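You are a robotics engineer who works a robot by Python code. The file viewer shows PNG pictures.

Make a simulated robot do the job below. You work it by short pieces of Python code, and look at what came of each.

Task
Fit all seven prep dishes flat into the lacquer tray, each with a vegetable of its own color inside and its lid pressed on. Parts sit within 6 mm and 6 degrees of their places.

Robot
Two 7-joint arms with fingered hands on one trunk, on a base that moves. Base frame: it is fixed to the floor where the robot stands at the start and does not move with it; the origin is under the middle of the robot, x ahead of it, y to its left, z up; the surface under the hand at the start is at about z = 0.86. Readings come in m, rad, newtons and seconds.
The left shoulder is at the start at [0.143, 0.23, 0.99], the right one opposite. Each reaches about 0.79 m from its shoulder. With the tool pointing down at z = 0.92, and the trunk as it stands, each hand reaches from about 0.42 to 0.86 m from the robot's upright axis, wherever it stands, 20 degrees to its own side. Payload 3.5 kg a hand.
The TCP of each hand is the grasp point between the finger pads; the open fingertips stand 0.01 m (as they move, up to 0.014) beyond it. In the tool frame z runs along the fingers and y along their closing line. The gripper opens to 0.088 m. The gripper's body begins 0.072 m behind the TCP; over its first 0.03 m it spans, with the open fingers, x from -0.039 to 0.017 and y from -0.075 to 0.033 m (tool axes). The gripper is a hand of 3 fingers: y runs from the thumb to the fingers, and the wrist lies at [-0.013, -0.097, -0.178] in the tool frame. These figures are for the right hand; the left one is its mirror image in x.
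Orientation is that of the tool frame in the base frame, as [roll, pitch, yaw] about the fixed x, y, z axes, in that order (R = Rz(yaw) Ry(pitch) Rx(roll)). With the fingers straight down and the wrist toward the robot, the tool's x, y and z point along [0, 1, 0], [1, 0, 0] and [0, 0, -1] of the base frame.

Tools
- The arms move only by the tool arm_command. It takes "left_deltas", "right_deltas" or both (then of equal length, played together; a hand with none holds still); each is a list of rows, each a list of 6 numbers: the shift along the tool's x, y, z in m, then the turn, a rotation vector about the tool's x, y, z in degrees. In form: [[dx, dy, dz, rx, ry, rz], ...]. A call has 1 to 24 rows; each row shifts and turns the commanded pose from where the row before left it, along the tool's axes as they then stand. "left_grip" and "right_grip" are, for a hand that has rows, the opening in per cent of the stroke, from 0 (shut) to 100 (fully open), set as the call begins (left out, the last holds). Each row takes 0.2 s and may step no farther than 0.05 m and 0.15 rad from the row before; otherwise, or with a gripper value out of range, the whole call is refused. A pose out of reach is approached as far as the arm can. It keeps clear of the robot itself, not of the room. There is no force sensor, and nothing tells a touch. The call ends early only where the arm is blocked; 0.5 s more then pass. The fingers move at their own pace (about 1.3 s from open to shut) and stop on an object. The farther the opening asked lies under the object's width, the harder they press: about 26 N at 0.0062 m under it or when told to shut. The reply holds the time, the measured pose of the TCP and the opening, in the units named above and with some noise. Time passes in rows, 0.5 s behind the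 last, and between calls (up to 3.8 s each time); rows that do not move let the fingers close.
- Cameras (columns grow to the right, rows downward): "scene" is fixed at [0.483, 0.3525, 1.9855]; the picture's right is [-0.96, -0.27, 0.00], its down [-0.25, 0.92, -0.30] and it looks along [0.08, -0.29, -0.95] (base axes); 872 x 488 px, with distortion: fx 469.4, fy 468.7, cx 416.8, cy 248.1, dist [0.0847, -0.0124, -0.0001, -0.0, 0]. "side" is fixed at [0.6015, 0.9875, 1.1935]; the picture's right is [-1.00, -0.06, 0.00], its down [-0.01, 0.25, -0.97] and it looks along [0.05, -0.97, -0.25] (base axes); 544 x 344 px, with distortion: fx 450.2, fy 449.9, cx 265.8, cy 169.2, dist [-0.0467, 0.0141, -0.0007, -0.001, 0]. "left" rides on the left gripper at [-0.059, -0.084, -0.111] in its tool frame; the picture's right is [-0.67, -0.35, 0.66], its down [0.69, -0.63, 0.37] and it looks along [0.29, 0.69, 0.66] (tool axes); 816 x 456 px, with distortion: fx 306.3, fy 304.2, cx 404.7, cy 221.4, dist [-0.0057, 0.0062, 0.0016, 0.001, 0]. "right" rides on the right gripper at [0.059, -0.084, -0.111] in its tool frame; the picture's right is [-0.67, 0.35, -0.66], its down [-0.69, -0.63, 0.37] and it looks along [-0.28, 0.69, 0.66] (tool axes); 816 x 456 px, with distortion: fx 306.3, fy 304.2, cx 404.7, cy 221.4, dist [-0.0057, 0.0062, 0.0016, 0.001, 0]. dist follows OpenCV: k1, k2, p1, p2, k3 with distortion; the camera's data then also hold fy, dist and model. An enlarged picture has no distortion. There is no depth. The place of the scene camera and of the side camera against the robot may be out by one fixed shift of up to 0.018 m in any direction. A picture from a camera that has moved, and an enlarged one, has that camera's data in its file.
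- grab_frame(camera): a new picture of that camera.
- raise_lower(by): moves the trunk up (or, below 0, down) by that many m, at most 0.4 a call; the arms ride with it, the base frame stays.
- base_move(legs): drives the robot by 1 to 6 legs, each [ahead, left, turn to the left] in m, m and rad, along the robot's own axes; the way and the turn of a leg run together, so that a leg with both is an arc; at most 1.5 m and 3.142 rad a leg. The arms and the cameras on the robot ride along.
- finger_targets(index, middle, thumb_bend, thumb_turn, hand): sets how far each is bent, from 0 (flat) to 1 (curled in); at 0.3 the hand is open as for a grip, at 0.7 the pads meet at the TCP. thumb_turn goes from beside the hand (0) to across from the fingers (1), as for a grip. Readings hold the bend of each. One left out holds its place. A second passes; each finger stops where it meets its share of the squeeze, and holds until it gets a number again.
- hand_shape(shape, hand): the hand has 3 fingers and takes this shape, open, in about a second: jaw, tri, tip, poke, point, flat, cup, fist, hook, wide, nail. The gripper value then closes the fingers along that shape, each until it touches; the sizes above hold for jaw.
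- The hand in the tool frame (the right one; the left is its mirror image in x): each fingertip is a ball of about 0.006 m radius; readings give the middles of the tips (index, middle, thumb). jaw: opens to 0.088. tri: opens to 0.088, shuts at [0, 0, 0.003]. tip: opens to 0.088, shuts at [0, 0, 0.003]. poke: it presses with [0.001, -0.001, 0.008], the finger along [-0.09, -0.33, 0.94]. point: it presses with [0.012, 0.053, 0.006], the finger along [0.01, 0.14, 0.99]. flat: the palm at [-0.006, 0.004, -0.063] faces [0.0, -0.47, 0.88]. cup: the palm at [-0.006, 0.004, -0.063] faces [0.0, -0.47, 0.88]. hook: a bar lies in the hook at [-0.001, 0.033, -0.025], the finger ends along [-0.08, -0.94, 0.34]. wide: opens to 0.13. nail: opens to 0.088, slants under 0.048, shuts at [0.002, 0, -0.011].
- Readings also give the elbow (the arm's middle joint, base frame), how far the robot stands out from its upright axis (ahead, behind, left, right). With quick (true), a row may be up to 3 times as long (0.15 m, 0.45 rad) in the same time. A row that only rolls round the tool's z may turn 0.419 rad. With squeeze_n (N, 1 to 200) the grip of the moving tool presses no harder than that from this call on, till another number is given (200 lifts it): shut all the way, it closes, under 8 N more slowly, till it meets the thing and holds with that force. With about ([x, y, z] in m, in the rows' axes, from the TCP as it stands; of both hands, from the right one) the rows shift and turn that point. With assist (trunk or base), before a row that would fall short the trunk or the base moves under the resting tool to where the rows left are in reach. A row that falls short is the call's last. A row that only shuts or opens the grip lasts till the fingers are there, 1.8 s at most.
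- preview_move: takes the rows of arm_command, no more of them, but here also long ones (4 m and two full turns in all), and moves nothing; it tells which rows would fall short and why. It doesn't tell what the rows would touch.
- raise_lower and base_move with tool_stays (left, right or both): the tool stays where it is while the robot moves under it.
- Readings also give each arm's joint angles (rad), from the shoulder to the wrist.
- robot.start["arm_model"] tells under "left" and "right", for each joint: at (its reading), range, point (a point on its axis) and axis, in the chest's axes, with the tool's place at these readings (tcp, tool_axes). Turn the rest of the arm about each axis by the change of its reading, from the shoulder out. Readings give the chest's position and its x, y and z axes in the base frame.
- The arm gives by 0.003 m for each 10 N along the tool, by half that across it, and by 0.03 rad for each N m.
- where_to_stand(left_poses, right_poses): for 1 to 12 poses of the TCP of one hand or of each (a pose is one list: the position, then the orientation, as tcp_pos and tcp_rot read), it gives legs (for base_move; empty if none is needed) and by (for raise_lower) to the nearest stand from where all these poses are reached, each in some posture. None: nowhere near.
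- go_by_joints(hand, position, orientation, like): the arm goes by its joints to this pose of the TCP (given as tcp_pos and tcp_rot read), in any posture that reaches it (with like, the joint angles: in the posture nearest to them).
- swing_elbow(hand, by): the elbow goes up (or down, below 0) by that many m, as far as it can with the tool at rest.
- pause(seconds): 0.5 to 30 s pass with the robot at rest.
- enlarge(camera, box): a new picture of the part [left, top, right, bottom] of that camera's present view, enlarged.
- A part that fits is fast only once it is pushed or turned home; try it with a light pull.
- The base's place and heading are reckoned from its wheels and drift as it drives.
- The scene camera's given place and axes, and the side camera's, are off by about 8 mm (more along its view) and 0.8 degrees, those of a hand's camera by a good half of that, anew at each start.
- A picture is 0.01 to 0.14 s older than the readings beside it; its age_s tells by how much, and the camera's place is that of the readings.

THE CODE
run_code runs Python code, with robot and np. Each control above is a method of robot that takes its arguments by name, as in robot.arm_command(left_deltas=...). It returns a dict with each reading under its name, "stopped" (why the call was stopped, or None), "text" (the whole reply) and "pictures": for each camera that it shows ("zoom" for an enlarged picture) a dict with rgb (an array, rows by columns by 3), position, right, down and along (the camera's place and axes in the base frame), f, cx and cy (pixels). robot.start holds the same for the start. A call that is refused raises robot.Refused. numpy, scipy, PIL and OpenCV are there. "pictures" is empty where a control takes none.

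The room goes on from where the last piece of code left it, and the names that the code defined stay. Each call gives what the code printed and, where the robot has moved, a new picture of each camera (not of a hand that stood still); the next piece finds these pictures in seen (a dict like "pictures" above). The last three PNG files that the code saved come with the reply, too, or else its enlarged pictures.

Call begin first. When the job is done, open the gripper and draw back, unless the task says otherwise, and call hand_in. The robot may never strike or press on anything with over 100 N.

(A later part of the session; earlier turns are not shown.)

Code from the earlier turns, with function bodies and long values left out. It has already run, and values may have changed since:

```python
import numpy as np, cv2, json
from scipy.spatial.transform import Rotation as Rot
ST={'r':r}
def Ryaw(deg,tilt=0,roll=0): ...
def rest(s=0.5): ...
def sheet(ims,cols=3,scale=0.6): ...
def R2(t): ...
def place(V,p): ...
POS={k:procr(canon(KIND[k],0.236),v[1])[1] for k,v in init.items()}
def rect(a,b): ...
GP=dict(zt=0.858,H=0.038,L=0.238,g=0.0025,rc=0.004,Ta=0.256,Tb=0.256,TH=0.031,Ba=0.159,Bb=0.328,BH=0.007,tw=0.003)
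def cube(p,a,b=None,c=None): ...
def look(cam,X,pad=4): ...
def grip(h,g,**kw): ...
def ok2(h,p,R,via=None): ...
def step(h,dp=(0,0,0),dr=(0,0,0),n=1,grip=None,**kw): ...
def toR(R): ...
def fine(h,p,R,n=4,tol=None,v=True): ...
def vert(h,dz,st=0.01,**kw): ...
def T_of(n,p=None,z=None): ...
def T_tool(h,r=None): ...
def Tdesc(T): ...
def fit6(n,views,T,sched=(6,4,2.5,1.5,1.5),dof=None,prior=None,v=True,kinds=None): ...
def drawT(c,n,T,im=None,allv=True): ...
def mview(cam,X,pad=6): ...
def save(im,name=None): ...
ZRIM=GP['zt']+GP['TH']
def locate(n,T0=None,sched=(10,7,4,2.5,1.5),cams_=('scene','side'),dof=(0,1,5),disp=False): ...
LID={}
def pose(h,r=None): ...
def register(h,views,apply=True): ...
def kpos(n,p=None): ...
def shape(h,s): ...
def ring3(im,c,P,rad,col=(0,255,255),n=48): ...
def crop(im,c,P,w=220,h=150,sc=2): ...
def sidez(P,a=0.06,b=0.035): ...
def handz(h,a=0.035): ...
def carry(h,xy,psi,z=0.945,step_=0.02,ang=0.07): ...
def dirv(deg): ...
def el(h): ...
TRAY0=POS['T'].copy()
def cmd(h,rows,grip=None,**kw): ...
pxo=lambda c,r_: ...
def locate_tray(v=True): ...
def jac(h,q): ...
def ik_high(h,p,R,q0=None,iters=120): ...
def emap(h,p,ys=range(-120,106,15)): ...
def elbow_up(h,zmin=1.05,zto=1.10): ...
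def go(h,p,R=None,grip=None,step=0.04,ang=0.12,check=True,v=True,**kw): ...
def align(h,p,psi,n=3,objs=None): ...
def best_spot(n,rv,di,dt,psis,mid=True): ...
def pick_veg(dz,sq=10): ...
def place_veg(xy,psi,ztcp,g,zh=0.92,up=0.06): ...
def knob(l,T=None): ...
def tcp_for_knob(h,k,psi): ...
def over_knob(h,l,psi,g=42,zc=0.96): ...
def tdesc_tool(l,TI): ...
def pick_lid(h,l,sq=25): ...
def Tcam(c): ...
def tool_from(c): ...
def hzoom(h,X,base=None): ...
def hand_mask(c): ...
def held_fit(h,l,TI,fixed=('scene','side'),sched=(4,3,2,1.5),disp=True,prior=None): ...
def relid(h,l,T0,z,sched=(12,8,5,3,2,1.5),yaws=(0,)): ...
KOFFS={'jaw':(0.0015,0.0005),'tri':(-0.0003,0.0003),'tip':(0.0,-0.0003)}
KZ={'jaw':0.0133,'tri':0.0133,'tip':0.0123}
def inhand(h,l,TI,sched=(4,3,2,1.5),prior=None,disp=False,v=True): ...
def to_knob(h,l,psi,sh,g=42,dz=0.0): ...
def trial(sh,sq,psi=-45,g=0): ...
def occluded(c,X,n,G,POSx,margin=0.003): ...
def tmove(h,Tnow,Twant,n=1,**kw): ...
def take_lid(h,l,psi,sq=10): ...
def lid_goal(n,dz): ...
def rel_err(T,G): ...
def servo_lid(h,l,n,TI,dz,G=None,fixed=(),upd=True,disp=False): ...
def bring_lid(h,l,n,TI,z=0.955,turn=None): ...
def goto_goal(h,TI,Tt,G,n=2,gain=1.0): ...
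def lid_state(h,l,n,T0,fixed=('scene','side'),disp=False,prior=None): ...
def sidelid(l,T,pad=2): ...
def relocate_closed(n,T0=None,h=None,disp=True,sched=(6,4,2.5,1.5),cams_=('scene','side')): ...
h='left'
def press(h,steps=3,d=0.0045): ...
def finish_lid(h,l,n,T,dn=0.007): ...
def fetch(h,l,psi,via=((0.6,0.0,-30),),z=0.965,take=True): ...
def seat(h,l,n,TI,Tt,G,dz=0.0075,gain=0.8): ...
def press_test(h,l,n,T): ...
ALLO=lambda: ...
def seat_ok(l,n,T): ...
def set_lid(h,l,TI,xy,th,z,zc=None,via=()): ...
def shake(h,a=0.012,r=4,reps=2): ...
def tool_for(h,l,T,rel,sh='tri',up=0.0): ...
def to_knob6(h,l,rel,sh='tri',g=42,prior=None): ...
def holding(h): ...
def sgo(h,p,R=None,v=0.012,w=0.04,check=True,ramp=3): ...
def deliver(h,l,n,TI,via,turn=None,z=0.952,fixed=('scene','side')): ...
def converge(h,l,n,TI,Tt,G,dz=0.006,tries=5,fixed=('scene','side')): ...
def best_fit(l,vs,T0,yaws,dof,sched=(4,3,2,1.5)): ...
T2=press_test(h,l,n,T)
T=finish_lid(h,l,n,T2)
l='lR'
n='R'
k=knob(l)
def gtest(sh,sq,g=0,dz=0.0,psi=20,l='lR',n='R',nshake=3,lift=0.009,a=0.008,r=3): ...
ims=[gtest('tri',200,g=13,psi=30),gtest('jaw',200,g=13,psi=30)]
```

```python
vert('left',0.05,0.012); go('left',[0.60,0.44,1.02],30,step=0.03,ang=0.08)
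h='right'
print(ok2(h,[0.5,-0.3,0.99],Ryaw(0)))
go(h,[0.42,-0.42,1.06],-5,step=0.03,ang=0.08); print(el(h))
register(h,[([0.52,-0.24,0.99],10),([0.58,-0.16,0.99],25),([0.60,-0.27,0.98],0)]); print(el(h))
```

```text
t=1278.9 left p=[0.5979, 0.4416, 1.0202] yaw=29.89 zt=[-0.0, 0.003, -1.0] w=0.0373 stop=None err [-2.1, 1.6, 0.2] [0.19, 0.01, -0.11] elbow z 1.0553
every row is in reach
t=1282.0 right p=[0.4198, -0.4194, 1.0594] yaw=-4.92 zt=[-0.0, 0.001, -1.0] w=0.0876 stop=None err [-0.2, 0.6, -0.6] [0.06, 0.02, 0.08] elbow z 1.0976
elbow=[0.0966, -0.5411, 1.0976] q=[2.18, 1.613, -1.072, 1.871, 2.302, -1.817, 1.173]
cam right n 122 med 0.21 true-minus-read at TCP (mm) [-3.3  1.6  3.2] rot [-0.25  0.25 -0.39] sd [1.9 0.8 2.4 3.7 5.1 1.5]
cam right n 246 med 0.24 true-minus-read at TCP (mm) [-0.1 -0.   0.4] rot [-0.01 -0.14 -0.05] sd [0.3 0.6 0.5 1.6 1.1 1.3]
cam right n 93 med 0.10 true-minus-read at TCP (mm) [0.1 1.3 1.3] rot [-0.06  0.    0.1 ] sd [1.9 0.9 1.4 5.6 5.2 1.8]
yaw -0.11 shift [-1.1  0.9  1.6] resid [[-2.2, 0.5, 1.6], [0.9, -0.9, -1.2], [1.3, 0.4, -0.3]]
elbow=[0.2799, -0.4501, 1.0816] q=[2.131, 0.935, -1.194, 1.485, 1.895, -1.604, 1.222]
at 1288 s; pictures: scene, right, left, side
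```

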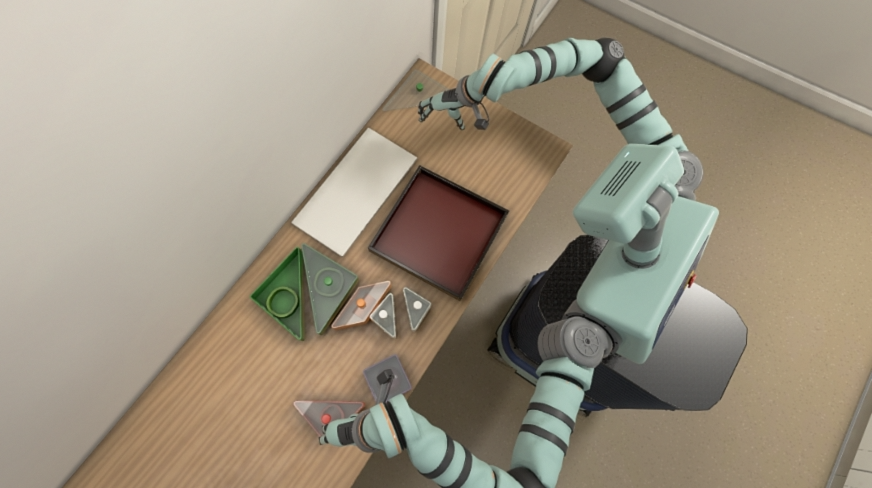

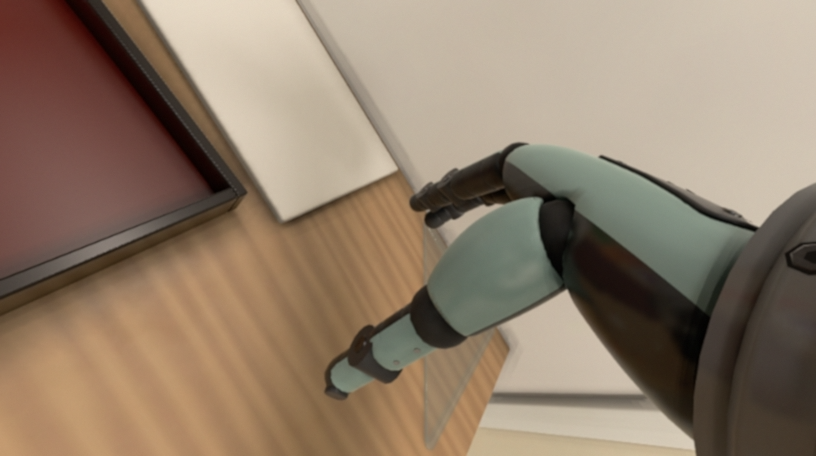

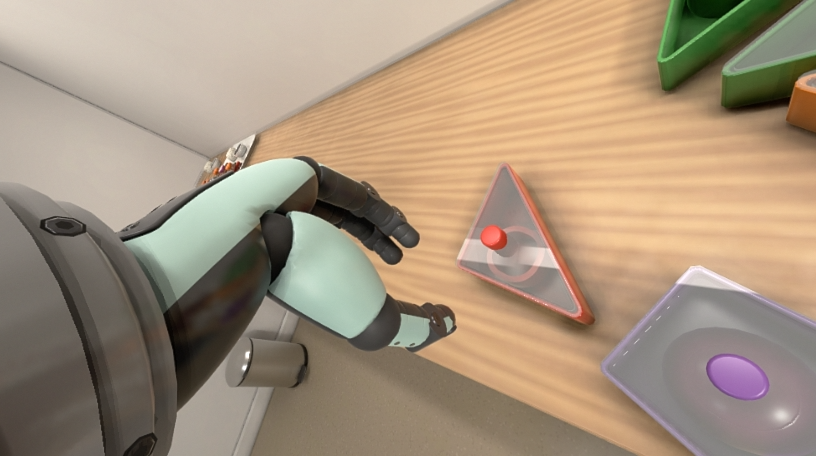

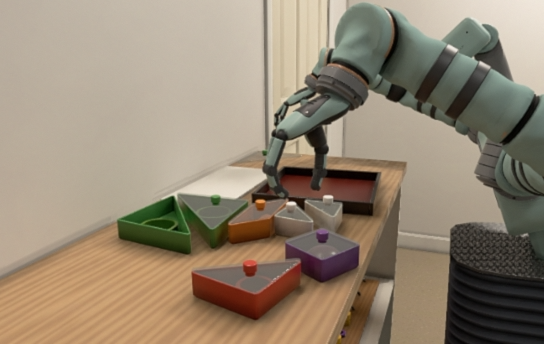

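```python
shape(h,'tri'); grip(h,40)
l='lG1'; k=knob(l); xy=tcp_for_knob(h,k,-42)
go(h,[xy[0]-0.025,xy[1]+0.01,0.945],-42,step=0.025,ang=0.07); print(el(h))
go(h,[*xy,0.925],-42,step=0.012); print(el(h))
c=relid(h,l,LID[l],GP['lz'],sched=(6,4,3,2,1.5)); save(drawT(c,l,LID[l],allv=False))
save(look('scene',cube(np.r_[k[:2],0.92],0.1,0.1,0.05))['rgb']); save(look('side',cube(np.r_[k[:2],0.92],0.12,0.01,0.07))['rgb'])
```

```text
t=1294.1 right p=[0.6726, -0.4108, 0.9449] yaw=-42.10 zt=[-0.004, -0.002, -1.0] w=0.0341 stop=None err [1.9, 0.0, -0.1] [-0.11, 0.22, -0.1] elbow z 1.0671
elbow=[0.3125, -0.4085, 1.0671] q=[2.129, 0.752, -1.356, 0.88, 1.726, -1.691, 1.522]
t=1295.7 right p=[0.6945, -0.4213, 0.9253] yaw=-41.87 zt=[0.003, -0.003, -1.0] w=0.0341 stop=None err [-1.3, -0.5, 0.3] [-0.18, -0.2, 0.13] elbow z 1.0513
elbow=[0.3268, -0.3852, 1.0513] q=[2.101, 0.653, -1.344, 0.679, 1.669, -1.592, 1.391]
cam right n 17 med 0.42 true-minus-read at TCP (mm) [ 0.9  2.2 -1.5] rot [ 0.07 -0.01  0.02] sd [0.5 0.5 1.1 1.9 1.9 2. ]
relid lG1 77 xyz=[0.6917, -0.4129, 0.8653] th=-154.78 tiltvec=[0.0, 0.0]
at 1296 s; pictures: scene, right, side, v111.png, v112.png, v113.png
```

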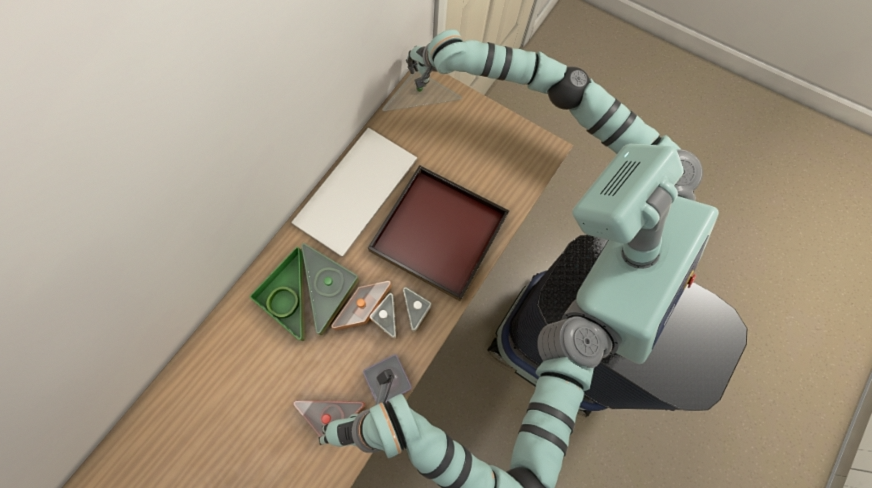

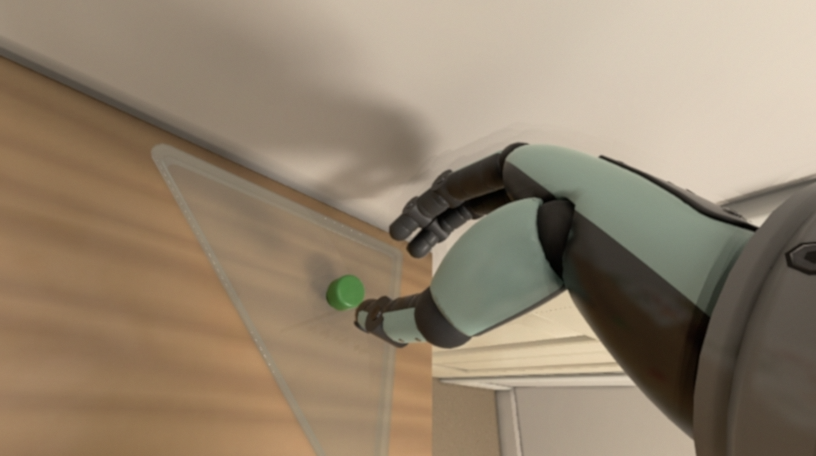

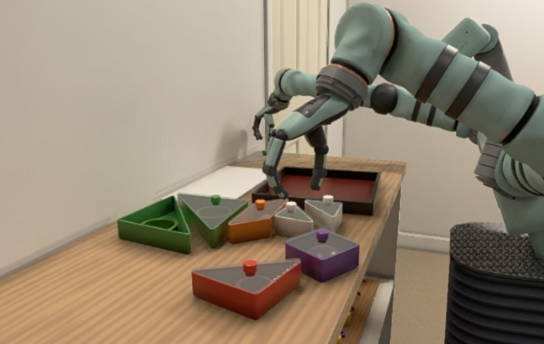

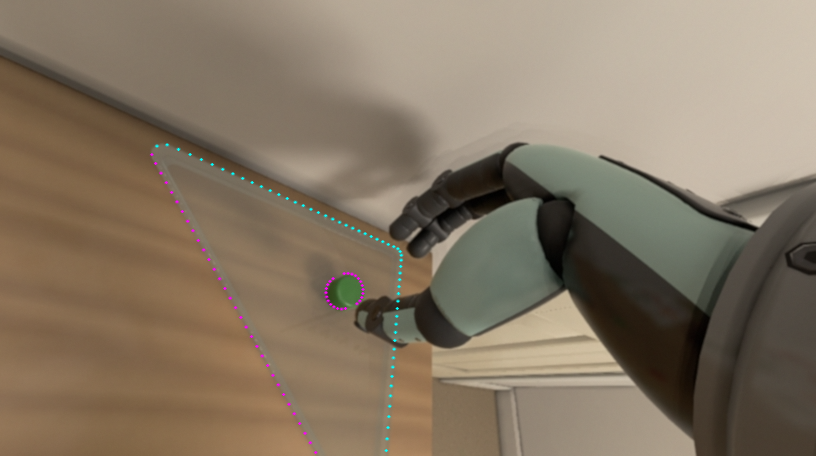

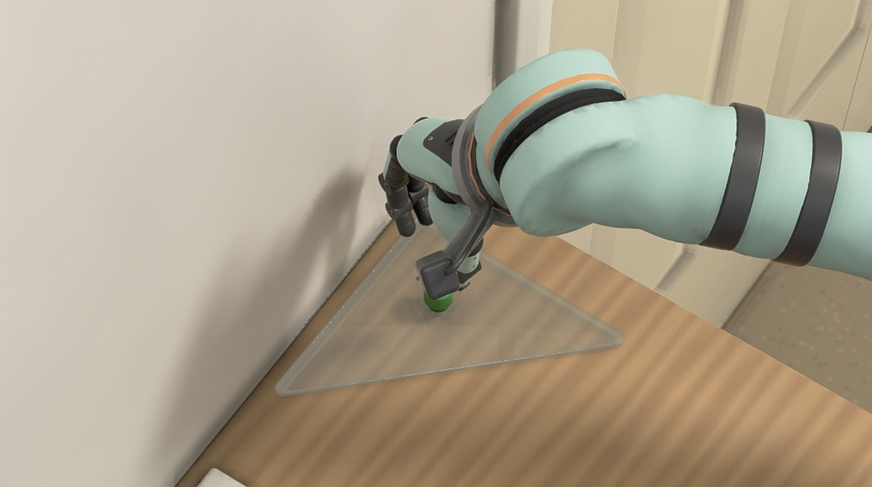

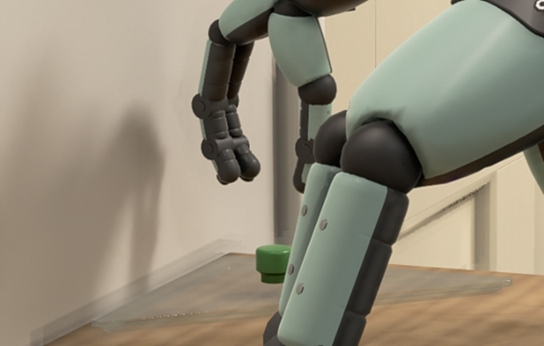

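```python
POS.pop('kG1',None); KOFFS['tri']=(0.0003,-0.001)
TI=to_knob(h,l,-42,'tri',g=40); grip(h,0,squeeze_n=10); rest(); TI=inhand(h,l,TI,sched=(6,4,3,2,1.5)); holding(h)
step(h,(-0.004,0.0015,0.008),n=3); rest(); TI=inhand(h,l,TI,sched=(6,4,3,2,1.5))
z=pose(h)[0][2]
sgo(h,[0.62,-0.38,z+0.002],-42); rest(); TI=inhand(h,l,TI,sched=(6,4,3,2,1.5))
sgo(h,[0.52,-0.335,z+0.002],-30); rest(); TI=inhand(h,l,TI,sched=(6,4,3,2,1.5))
T=T_tool(h)@TI; step(h,(0,0,GP['lz']-0.0005-knob(l,T)[2]),n=4); rest(); T=T_tool(h)@TI; print(Tdesc(T)); grip(h,42); vert(h,0.04,0.01)
c=relid(h,l,T,GP['lz'],sched=(6,4,3,2,1.5)); save(drawT(c,l,LID[l],allv=False))
```

```text
elbow 1.040 -> 1.100
last correction [-0.5  0.3  0.7]
    knob base in tool [-1.3, -1.5, 12.6] normal tilt(deg) [-0.21, 0.2] yaw -112.77 [[0.0065, 0.0233, 0.0028], [-0.0075, 0.0231, 0.0031], [-0.0005, -0.0242, 0.0035]] 0.0341
    knob base in tool [-1.6, -1.0, 12.6] normal tilt(deg) [-0.5, 0.44] yaw -111.52 [[0.0069, 0.0096, 0.0034], [-0.0065, 0.0111, 0.0029], [0.0002, -0.0141, 0.0024]] 0.0122
    knob base in tool [-2.1, -1.1, 12.5] normal tilt(deg) [-1.65, -0.65] yaw -110.39 [[0.0083, 0.0083, 0.0032], [-0.0077, 0.0129, 0.0024], [-0.0004, -0.014, 0.0017]] 0.0122
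    knob base in tool [-2.4, -1.1, 12.7] normal tilt(deg) [-1.57, -1.01] yaw -110.05 [[0.0083, 0.0083, 0.0032], [-0.0077, 0.0129, 0.0024], [-0.0005, -0.0128, 0.0025]] 0.0122
    knob base in tool [-2.0, -1.1, 12.9] normal tilt(deg) [-1.19, 1.71] yaw -107.73 [[0.0069, 0.0081, 0.0026], [-0.0068, 0.0111, 0.0034], [-0.0016, -0.0142, 0.0032]] 0.0116
xyz=[0.513, -0.3302, 0.8666] th=-137.97 tiltvec=[-2.1, -1.12]
cam right n 0 med nan true-minus-read at TCP (mm) [0. 0. 0.] rot [0. 0. 0.] sd [1.2 1.2 1.2 2.  2.  2. ]
relid lG1 64 xyz=[0.5136, -0.3325, 0.8653] th=-138.48 tiltvec=[0.0, 0.0]
at 1321 s; pictures: scene, right, side, v114.png
```

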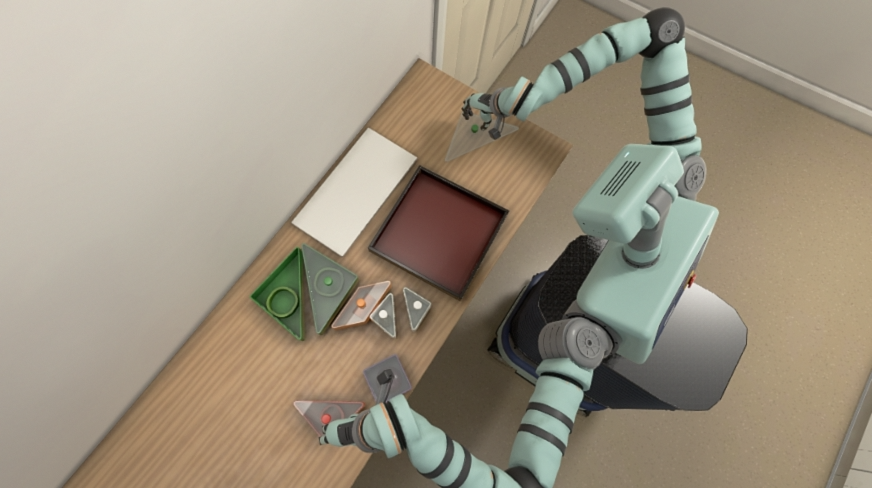

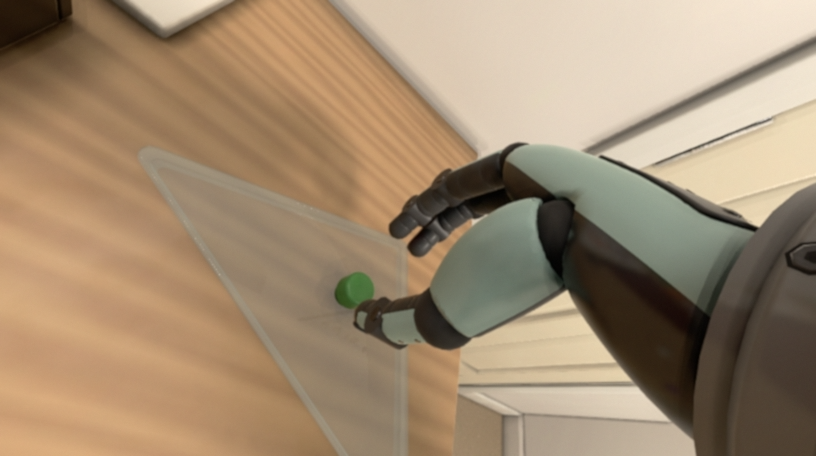

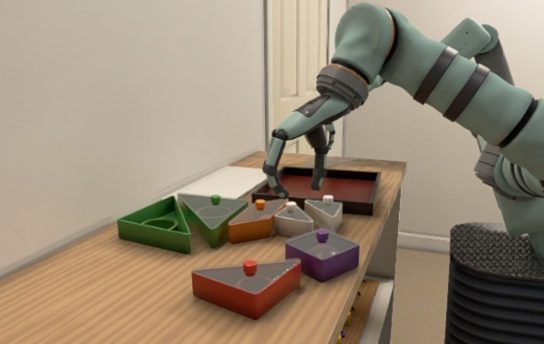

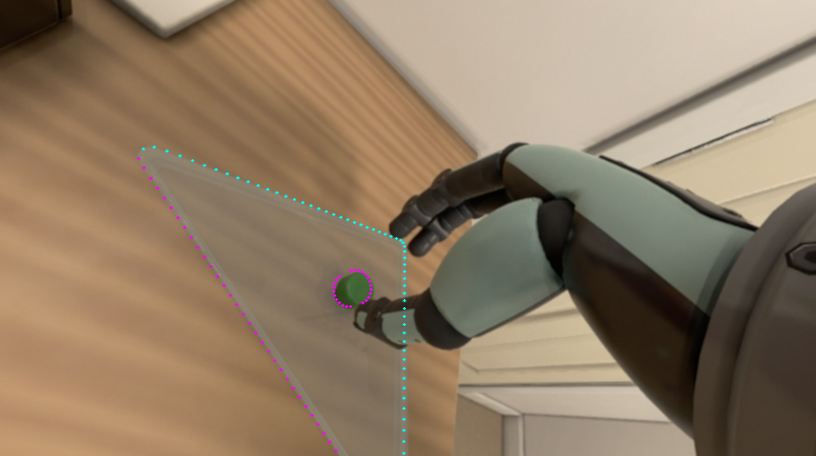

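```python
def trayf(a,b,p=None):
    p=POS['T'] if p is None else p; return p[:2]+R2(p[2])@np.array([a,b])
def tray_err():
    d=TRAY0-POS['T']; e=R2(POS['T'][2]).T@d[:2]; print('tray to go: fwd %.1f left %.1f turn %.2f'%(e[0]*1e3,e[1]*1e3,np.degrees(d[2]))); return e,d[2]
def relocate_tray(guess=None):
    if guess is not None: POS['T']=guess
    p=POS['T']; T=T_of('T',p,ZRIM); X=np.c_[place(rect(0.29,0.29),p),np.full(4,ZRIM)]
    vs=[mview('scene',X),mview('side',X)]; T=fit6('T',vs,T,sched=(12,8,6,4,3,2),dof=[0,1,5],v=False); POS['T']=np.r_[T[:2,3],np.arctan2(T[1,0],T[0,0])]
    return locate_tray()
vert(h,0.02); shape(h,'jaw'); grip(h,6,squeeze_n=10)
a=-0.055; yaw=np.degrees(POS['T'][2])-2
P0=trayf(a-0.008,-0.1288-0.025)
go(h,[*P0,0.94],yaw,step=0.03,ang=0.08); go(h,[*P0,0.879],yaw,step=0.012); fine(h,[*P0,0.879],yaw,2); print(el(h))
dirp=np.r_[R2(POS['T'][2])@[-0.08,1],0]
step(h,dirp*0.022,n=8); rest(); relocate_tray(POS['T']+[0.001,0.008,-0.02]); tray_err()
```

```text
t=1326.6 right p=[0.439, -0.1714, 0.9409] yaw=-15.97 zt=[0.001, 0.004, -1.0] w=0.0074 stop=None err [-1.2, -1.7, 0.9] [0.23, -0.03, -0.06] elbow z 1.198
t=1328.6 right p=[0.4404, -0.1705, 0.8778] yaw=-15.52 zt=[0.0, -0.005, -1.0] w=0.0074 stop=None err [0.2, -0.8, -1.2] [-0.3, -0.01, 0.4] elbow z 1.1708
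fine right [0.4402, -0.1697, 0.879] err [ 0.  -0.  -0.6] [ 0.17  0.17 -0.11]
elbow=[0.2503, -0.4051, 1.1748] q=[2.567, 0.894, -1.787, 2.236, 1.78, -1.449, 2.307]
fit T xyz=[0.539, -0.0309, 0.888] th=-14.71 tiltvec=[0.0, 0.0] n [212, 151, 58, 90, 57, 32] med 0.32 sd [0.05 0.06 0.  ] [0.   0.   0.03]
tray to go: fwd -1.9 left 18.8 turn -3.92
at 1332 s; pictures: scene, right, side, 3305_zoom.png, 3306_zoom.png, 3307_zoom.png
```

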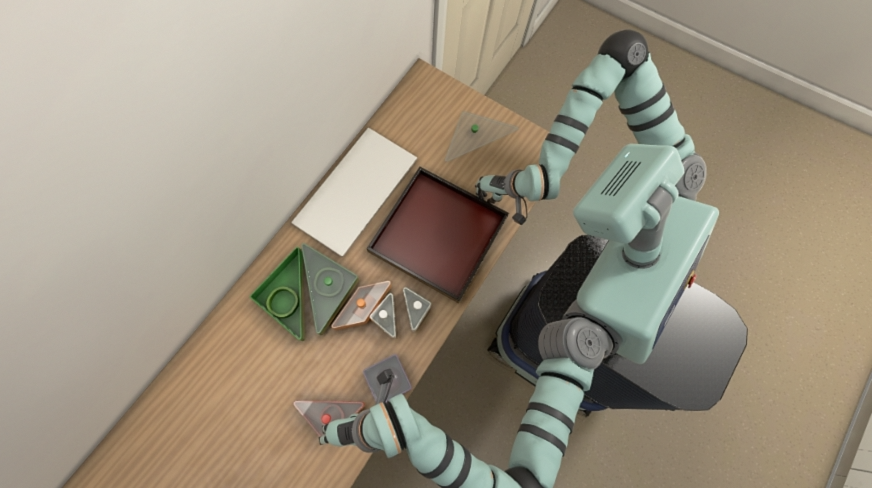

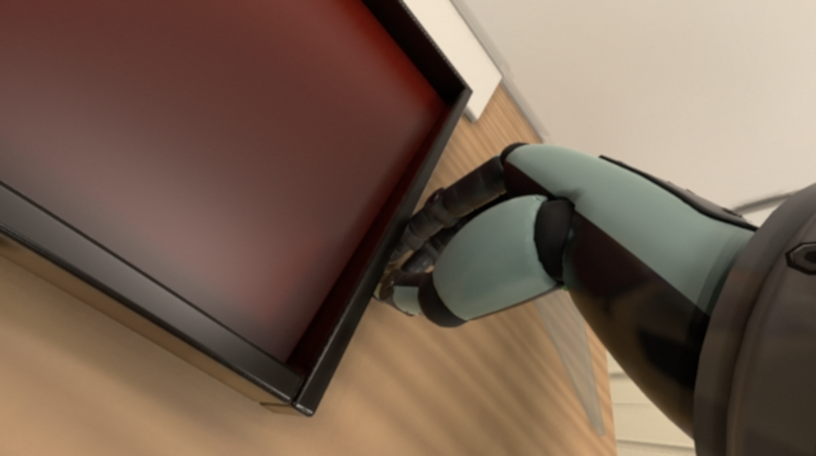

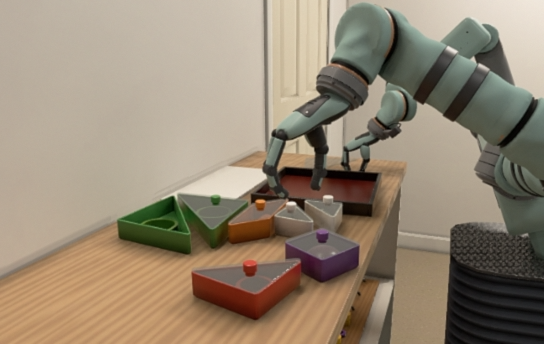

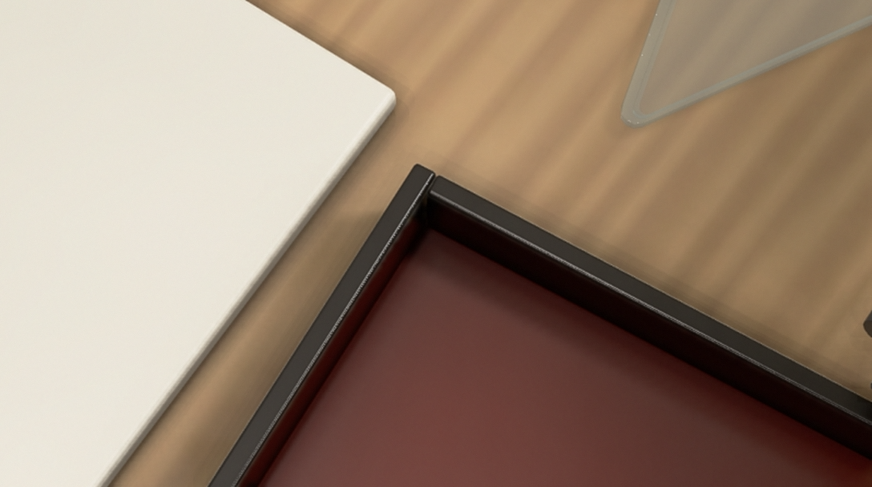

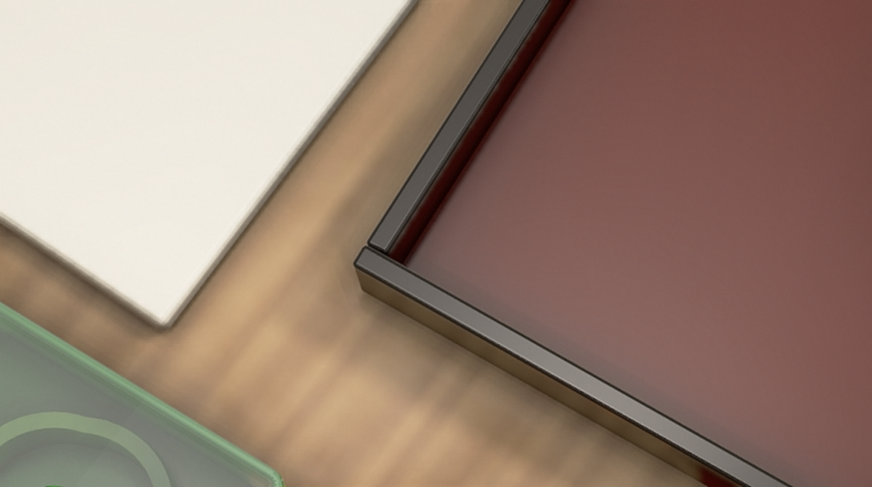

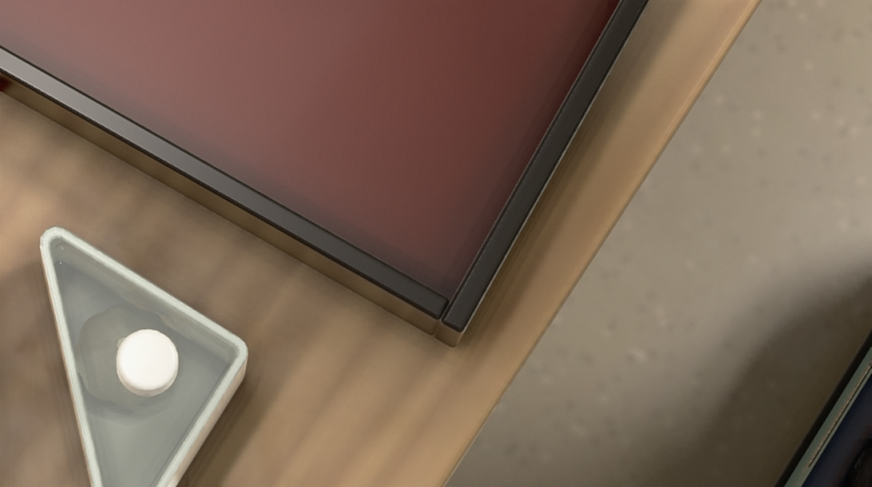

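```python
def tvec(a,b): return np.r_[R2(POS['T'][2])@[a,b],0]
step(h,tvec(0,-0.006),n=2); step(h,tvec(-0.012,0),n=3); step(h,tvec(-0.001,0.006+0.011),n=7); rest()
relocate_tray(POS['T']+[0.001,0.008,-0.03]); e,dt=tray_err(); save(np.zeros((8,8,3),np.uint8))
```

```text
fit T xyz=[0.5421, -0.0227, 0.888] th=-15.90 tiltvec=[0.0, 0.0] n [215, 162, 60, 91, 58, 31] med 0.33 sd [0.05 0.06 0.  ] [0.   0.   0.03]
tray to go: fwd -3.0 left 10.0 turn -2.72
at 1336 s; pictures: scene, right, side, v115.png
```

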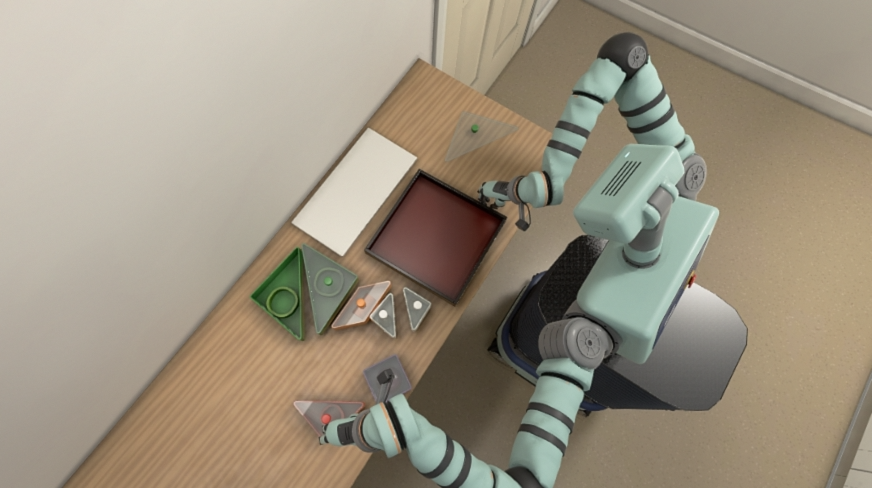

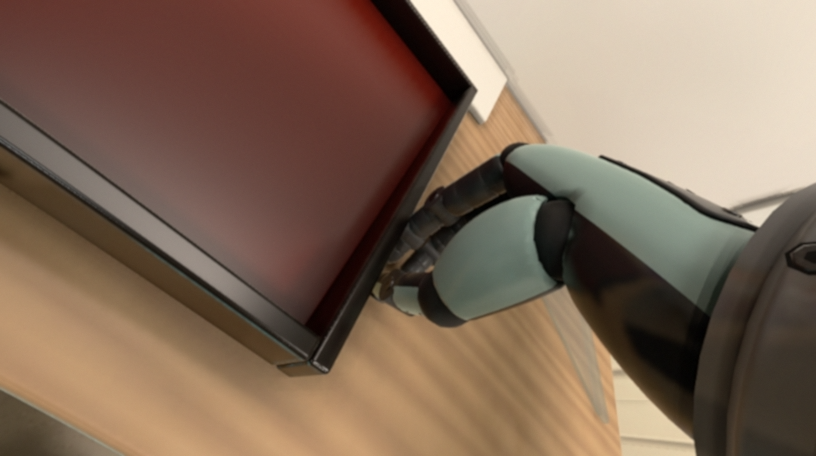

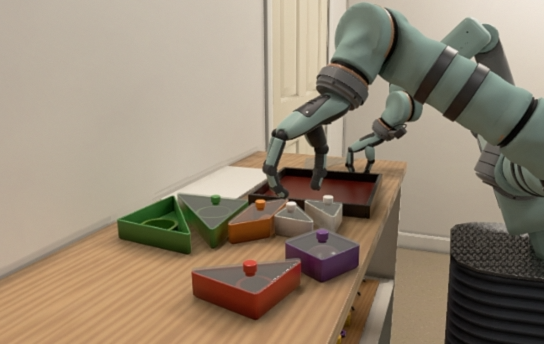

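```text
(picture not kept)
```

```python
step(h,tvec(0,-0.006),n=2); step(h,tvec(-0.022,0),n=4); step(h,tvec(0,0.006),n=3); step(h,tvec(-0.005,0.008),n=5); rest()
relocate_tray(POS['T']+[0.000,0.005,-0.025]); e,dt=tray_err(); save(np.zeros((8,8,3),np.uint8))
print(R2(POS['T'][2]).T@(pose(h)[0][:2]-POS['T'][:2]))
```

```text
fit T xyz=[0.5433, -0.0161, 0.888] th=-17.63 tiltvec=[0.0, 0.0] n [215, 165, 57, 94, 58, 34] med 0.42 sd [0.05 0.06 0.  ] [0.   0.   0.03]
tray to go: fwd -2.5 left 3.2 turn -1.00
[-0.09438763 -0.13972717]
at 1341 s; pictures: scene, right, side, v116.png
```

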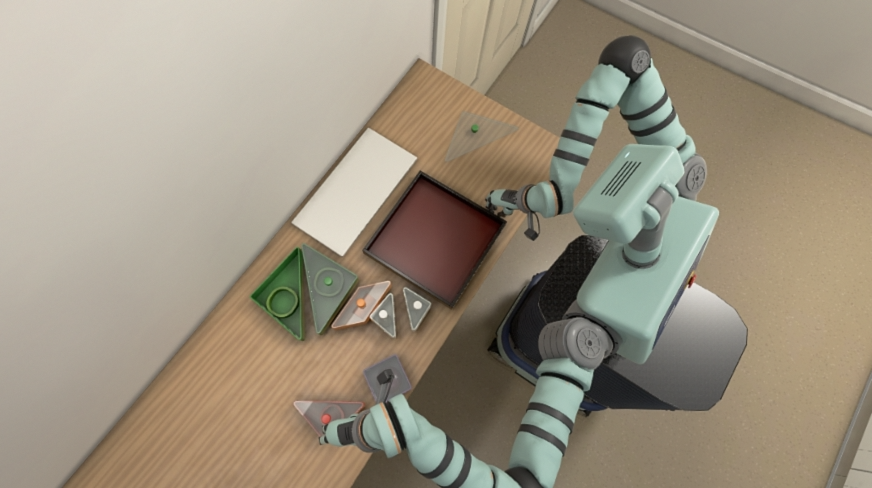

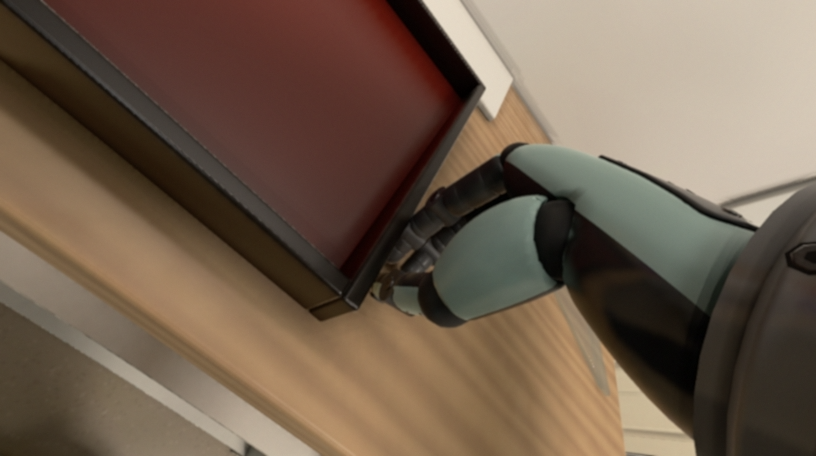

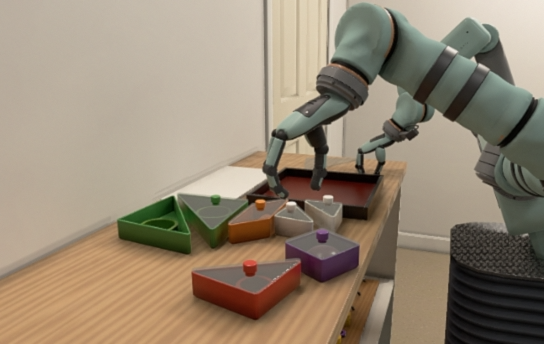

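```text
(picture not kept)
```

```python
step(h,tvec(-0.0045,0.004),n=4); rest()
step(h,tvec(0,-0.012),n=3); vert(h,0.07,0.015)
relocate_tray(POS['T']+[0.000,0.003,-0.015]); e,dt=tray_err(); save(np.zeros((8,8,3),np.uint8)); print(el(h))
```

```text
fit T xyz=[0.543, -0.0133, 0.888] th=-18.52 tiltvec=[0.0, 0.0] n [227, 172, 65, 95, 57, 34] med 0.37 sd [0.05 0.05 0.  ] [0.   0.   0.03]
tray to go: fwd -1.4 left 0.6 turn -0.10
elbow=[0.2342, -0.3832, 1.206] q=[2.697, 0.862, -1.599, 2.206, 2.094, -1.623, 2.354]
at 1345 s; pictures: scene, right, side, v117.png
```

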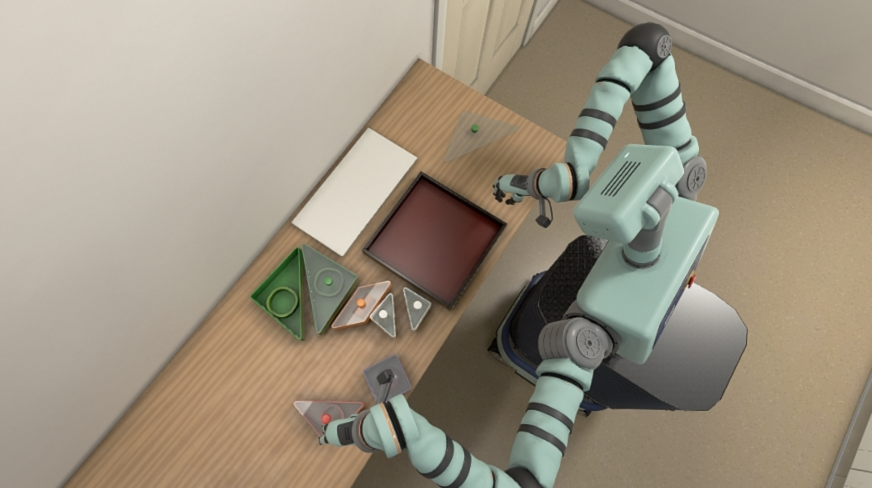

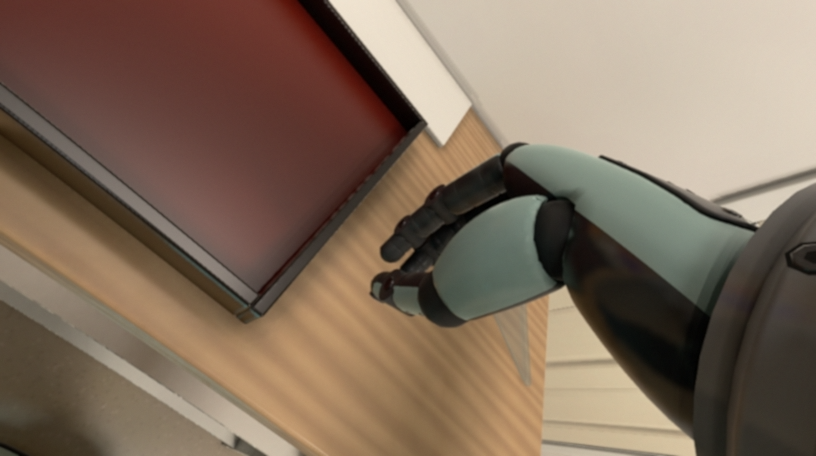

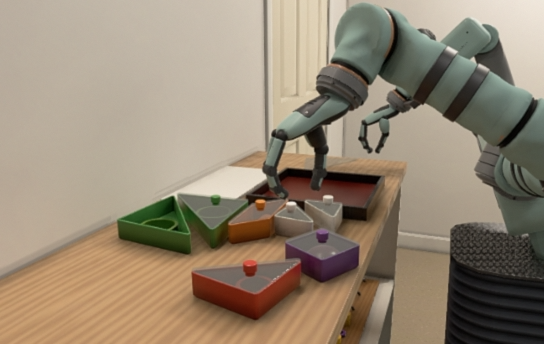

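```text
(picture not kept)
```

```python
go('right',[0.42,-0.35,1.04],-10,step=0.03,ang=0.08,grip=60,v=False); go('right',[0.24,-0.62,1.09],-8,step=0.04,ang=0.08); print(el('right'))
h='left'; l='lG1'; n='G1'; shape(h,'tri'); grip(h,42)
go(h,[0.62,0.15,0.99],-10,step=0.03,ang=0.08,v=False); go(h,[0.58,-0.12,0.97],-35,step=0.03,ang=0.08,v=False)
k=knob(l); go(h,[*tcp_for_knob(h,k,-48),0.935],-48,step=0.03,ang=0.08); print(el(h))
c=relid(h,l,LID[l],GP['lz'],sched=(6,4,3,2,1.5))
KOFFS['tri']=(-0.0002,-0.001); KZ['tri']=0.011
def take3(h,l,psi,lift=0.008,sq=10,sh='tri'):
    TI=to_knob(h,l,psi,sh); grip(h,0,squeeze_n=sq); rest(); TI=inhand(h,l,TI,sched=(6,4,3,2,1.5)); holding(h)
    vert(h,lift,0.003); rest(1.0); holding(h); return inhand(h,l,TI,sched=(6,4,3,2,1.5),disp=True)
TI=take3(h,l,-48)
```

```text
t=1351.6 right p=[0.2403, -0.6219, 1.092] yaw=-8.01 zt=[0.005, 0.001, -1.0] w=0.051 stop=None err [0.3, -1.9, 2.0] [0.08, -0.28, -0.01] elbow z 1.0588
elbow=[-0.0378, -0.5415, 1.0588] q=[2.552, 2.089, -1.388, 1.536, 2.59, -2.143, 0.641]
t=1363.7 left p=[0.5196, -0.3415, 0.9341] yaw=-48.09 zt=[0.001, 0.0, -1.0] w=0.0366 stop=None err [0.5, -0.4, -0.9] [0.01, -0.07, -0.09] elbow z 1.0873
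elbow=[0.4528, 0.0269, 1.0873] q=[2.288, 0.394, -1.363, 1.204, 1.824, -1.419, 1.281]
cam left n 8 med 0.18 true-minus-read at TCP (mm) [ 0.2 -0.   0.3] rot [-0.   -0.02 -0.  ] sd [0.9 1.1 1.2 2.  1.8 1.8]
relid lG1 106 xyz=[0.5139, -0.3318, 0.8653] th=-138.51 tiltvec=[0.0, 0.0]
last correction [ 0.1 -0.2 -0. ]
    knob base in tool [1.2, -1.2, 11.2] normal tilt(deg) [0.09, -0.09] yaw -90.20 [[-0.0073, 0.0238, 0.0031], [0.0072, 0.0234, 0.0031], [0.0007, -0.025, 0.0028]] 0.0366
    knob base in tool [0.6, -2.5, 12.1] normal tilt(deg) [0.34, -0.31] yaw -90.13 [[-0.0076, 0.0087, 0.0045], [0.0066, 0.0132, 0.0032], [-0.0001, -0.0149, 0.0029]] 0.0099
    knob base in tool [0.9, -1.8, 12.1] normal tilt(deg) [-1.69, -0.01] yaw -89.45 [[-0.0077, 0.0059, 0.0031], [0.0079, 0.0126, 0.0028], [-0.0004, -0.0132, 0.0019]] 0.0096
at 1374 s; pictures: scene, right, left, side, v118.png
```

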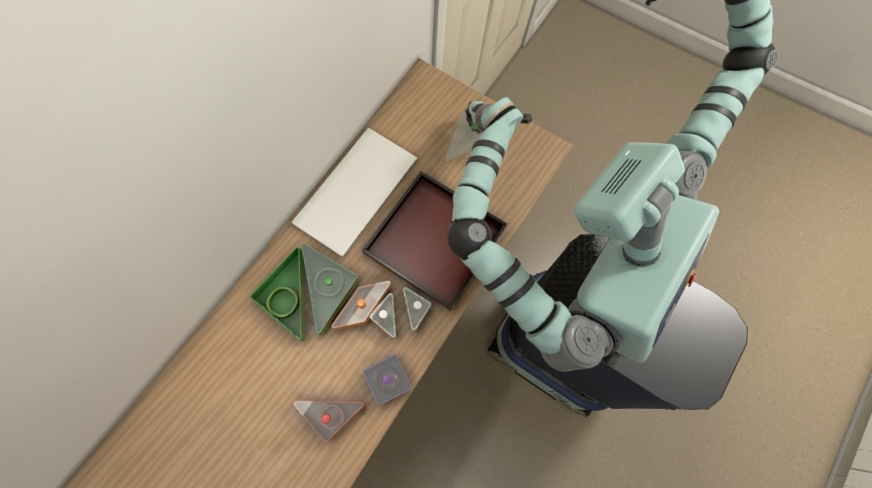

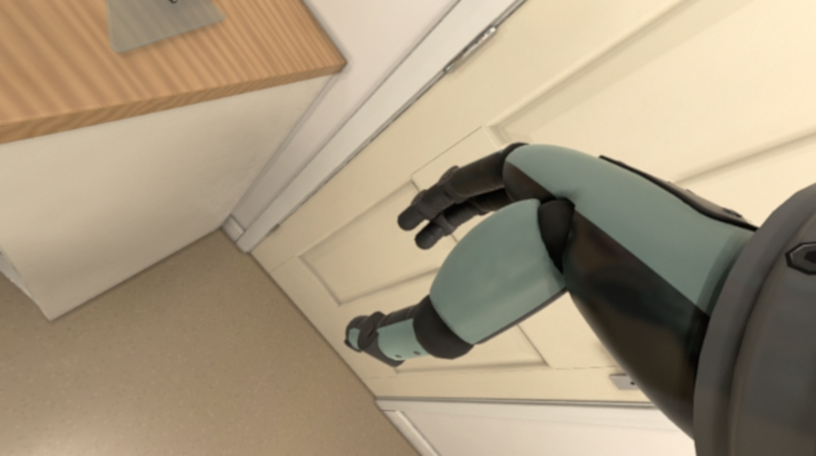

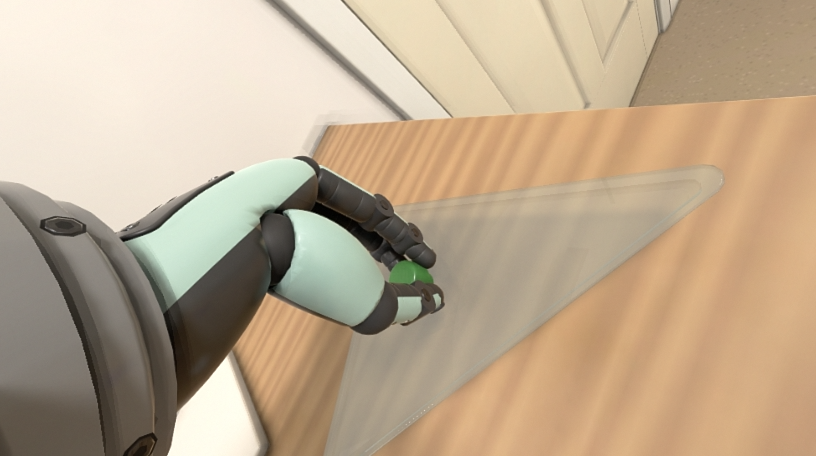

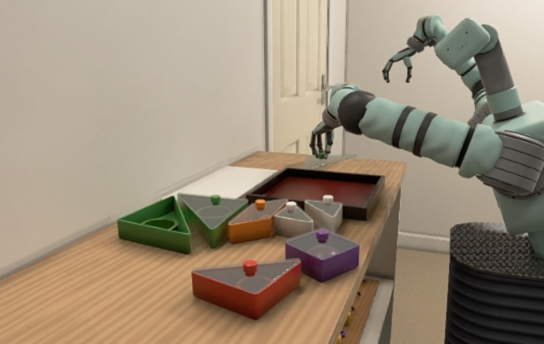

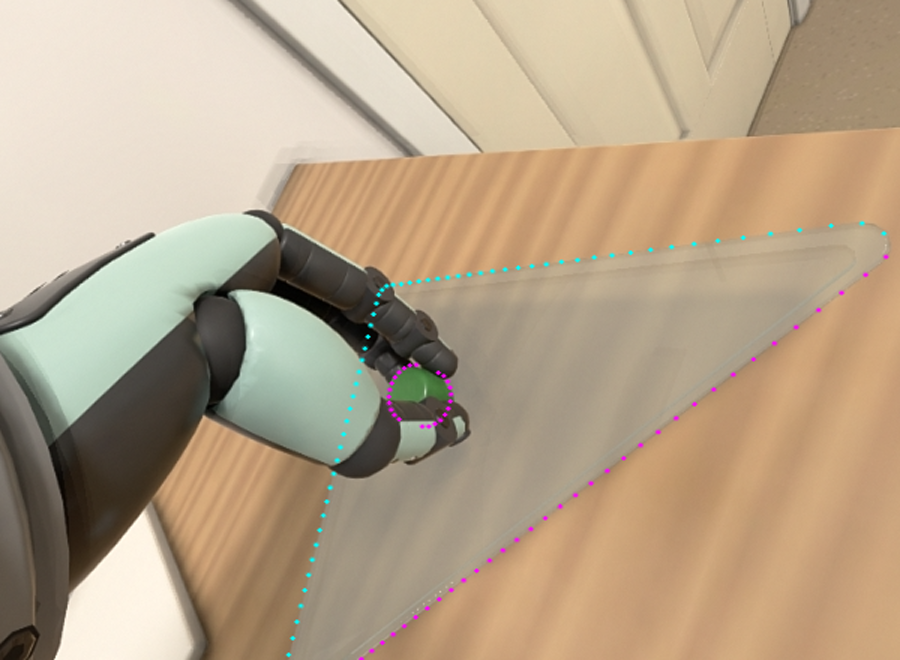

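```python
vert(h,0.035,0.009)
TI,Tt,G=deliver(h,l,n,TI,((0.61,-0.15,0.925,-25),(0.73,0.02,0.953,0)),z=0.953); print(el(h))
```

```text
knob base in tool [1.1, -2.0, 12.1] normal tilt(deg) [-1.54, 0.07] yaw -88.71 [[-0.0063, 0.0063, 0.0039], [0.0079, 0.012, 0.0034], [-0.0009, -0.0138, 0.0016]] 0.0098
    knob base in tool [1.1, -1.9, 12.1] normal tilt(deg) [-1.36, 0.0] yaw -89.28 [[-0.0063, 0.0063, 0.0039], [0.0079, 0.012, 0.0034], [-0.0003, -0.0127, 0.0026]] 0.0096
    knob base in tool [1.2, -2.1, 12.6] normal tilt(deg) [-3.52, 0.66] yaw -92.38 [[-0.0068, 0.0057, 0.0021], [0.0061, 0.0121, 0.0026], [-0.0003, -0.0127, 0.0026]] 0.0111
cam left n 45 med 0.52 true-minus-read at TCP (mm) [-0.8  0.8 -0.7] rot [-0.02  0.01  0.11] sd [0.5 0.4 0.5 1.8 1.9 1.6]
  dish seen vs known [ 0.08 -0.27  0.  ] [ 0.    0.   -0.16]
fit lG1 xyz=[0.846, 0.2207, 0.9208] th=-71.61 tiltvec=[-2.65, -1.82] n [75, 49, 59] med 0.84 sd [0.14 0.17 0.23] [0.23 0.21 0.11]
    knob base in tool [2.0, -1.8, 12.5] normal tilt(deg) [-4.22, 0.69] yaw -92.73
  lid minus goal [-0.94  3.01  9.76] [-2.61 -1.89 -2.86]
cam left n 43 med 0.26 true-minus-read at TCP (mm) [-0.9  0.3 -0.9] rot [-0.04  0.    0.13] sd [0.5 0.4 0.5 1.8 1.9 1.7]
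  dish seen vs known [ 0.05 -0.26  0.  ] [ 0.    0.   -0.19]
fit lG1 xyz=[0.846, 0.2181, 0.9119] th=-68.80 tiltvec=[-0.44, -0.48] n [74, 52, 71] med 0.70 sd [0.11 0.15 0.15] [0.19 0.17 0.09]
    knob base in tool [2.7, -1.8, 11.8] normal tilt(deg) [-5.11, 0.69] yaw -92.84
  lid minus goal [-0.9   0.4   4.91] [-0.44 -0.48 -0.04]
cam left n 50 med 0.55 true-minus-read at TCP (mm) [-0.4  1.4  0.6] rot [0.02 0.   0.11] sd [0.4 0.3 0.4 1.8 1.9 1.6]
  dish seen vs known [ 0.09 -0.16  0.  ] [ 0.    0.   -0.12]
fit lG1 xyz=[0.8478, 0.2178, 0.907] th=-68.70 tiltvec=[-0.2, 0.53] n [46, 38, 37] med 1.74 sd [0.2  0.25 0.26] [0.26 0.24 0.14]
    knob base in tool [2.8, -1.9, 12.1] normal tilt(deg) [-5.06, 0.42] yaw -92.65
  lid minus goal [ 0.87 -0.03  0.02] [-0.2   0.53 -0.  ]
elbow=[0.492, 0.2402, 1.0549] q=[2.023, 1.084, -1.484, 0.63, 1.742, -1.548, 1.19]
at 1399 s; pictures: scene, left, side, v119.png, v120.png
```

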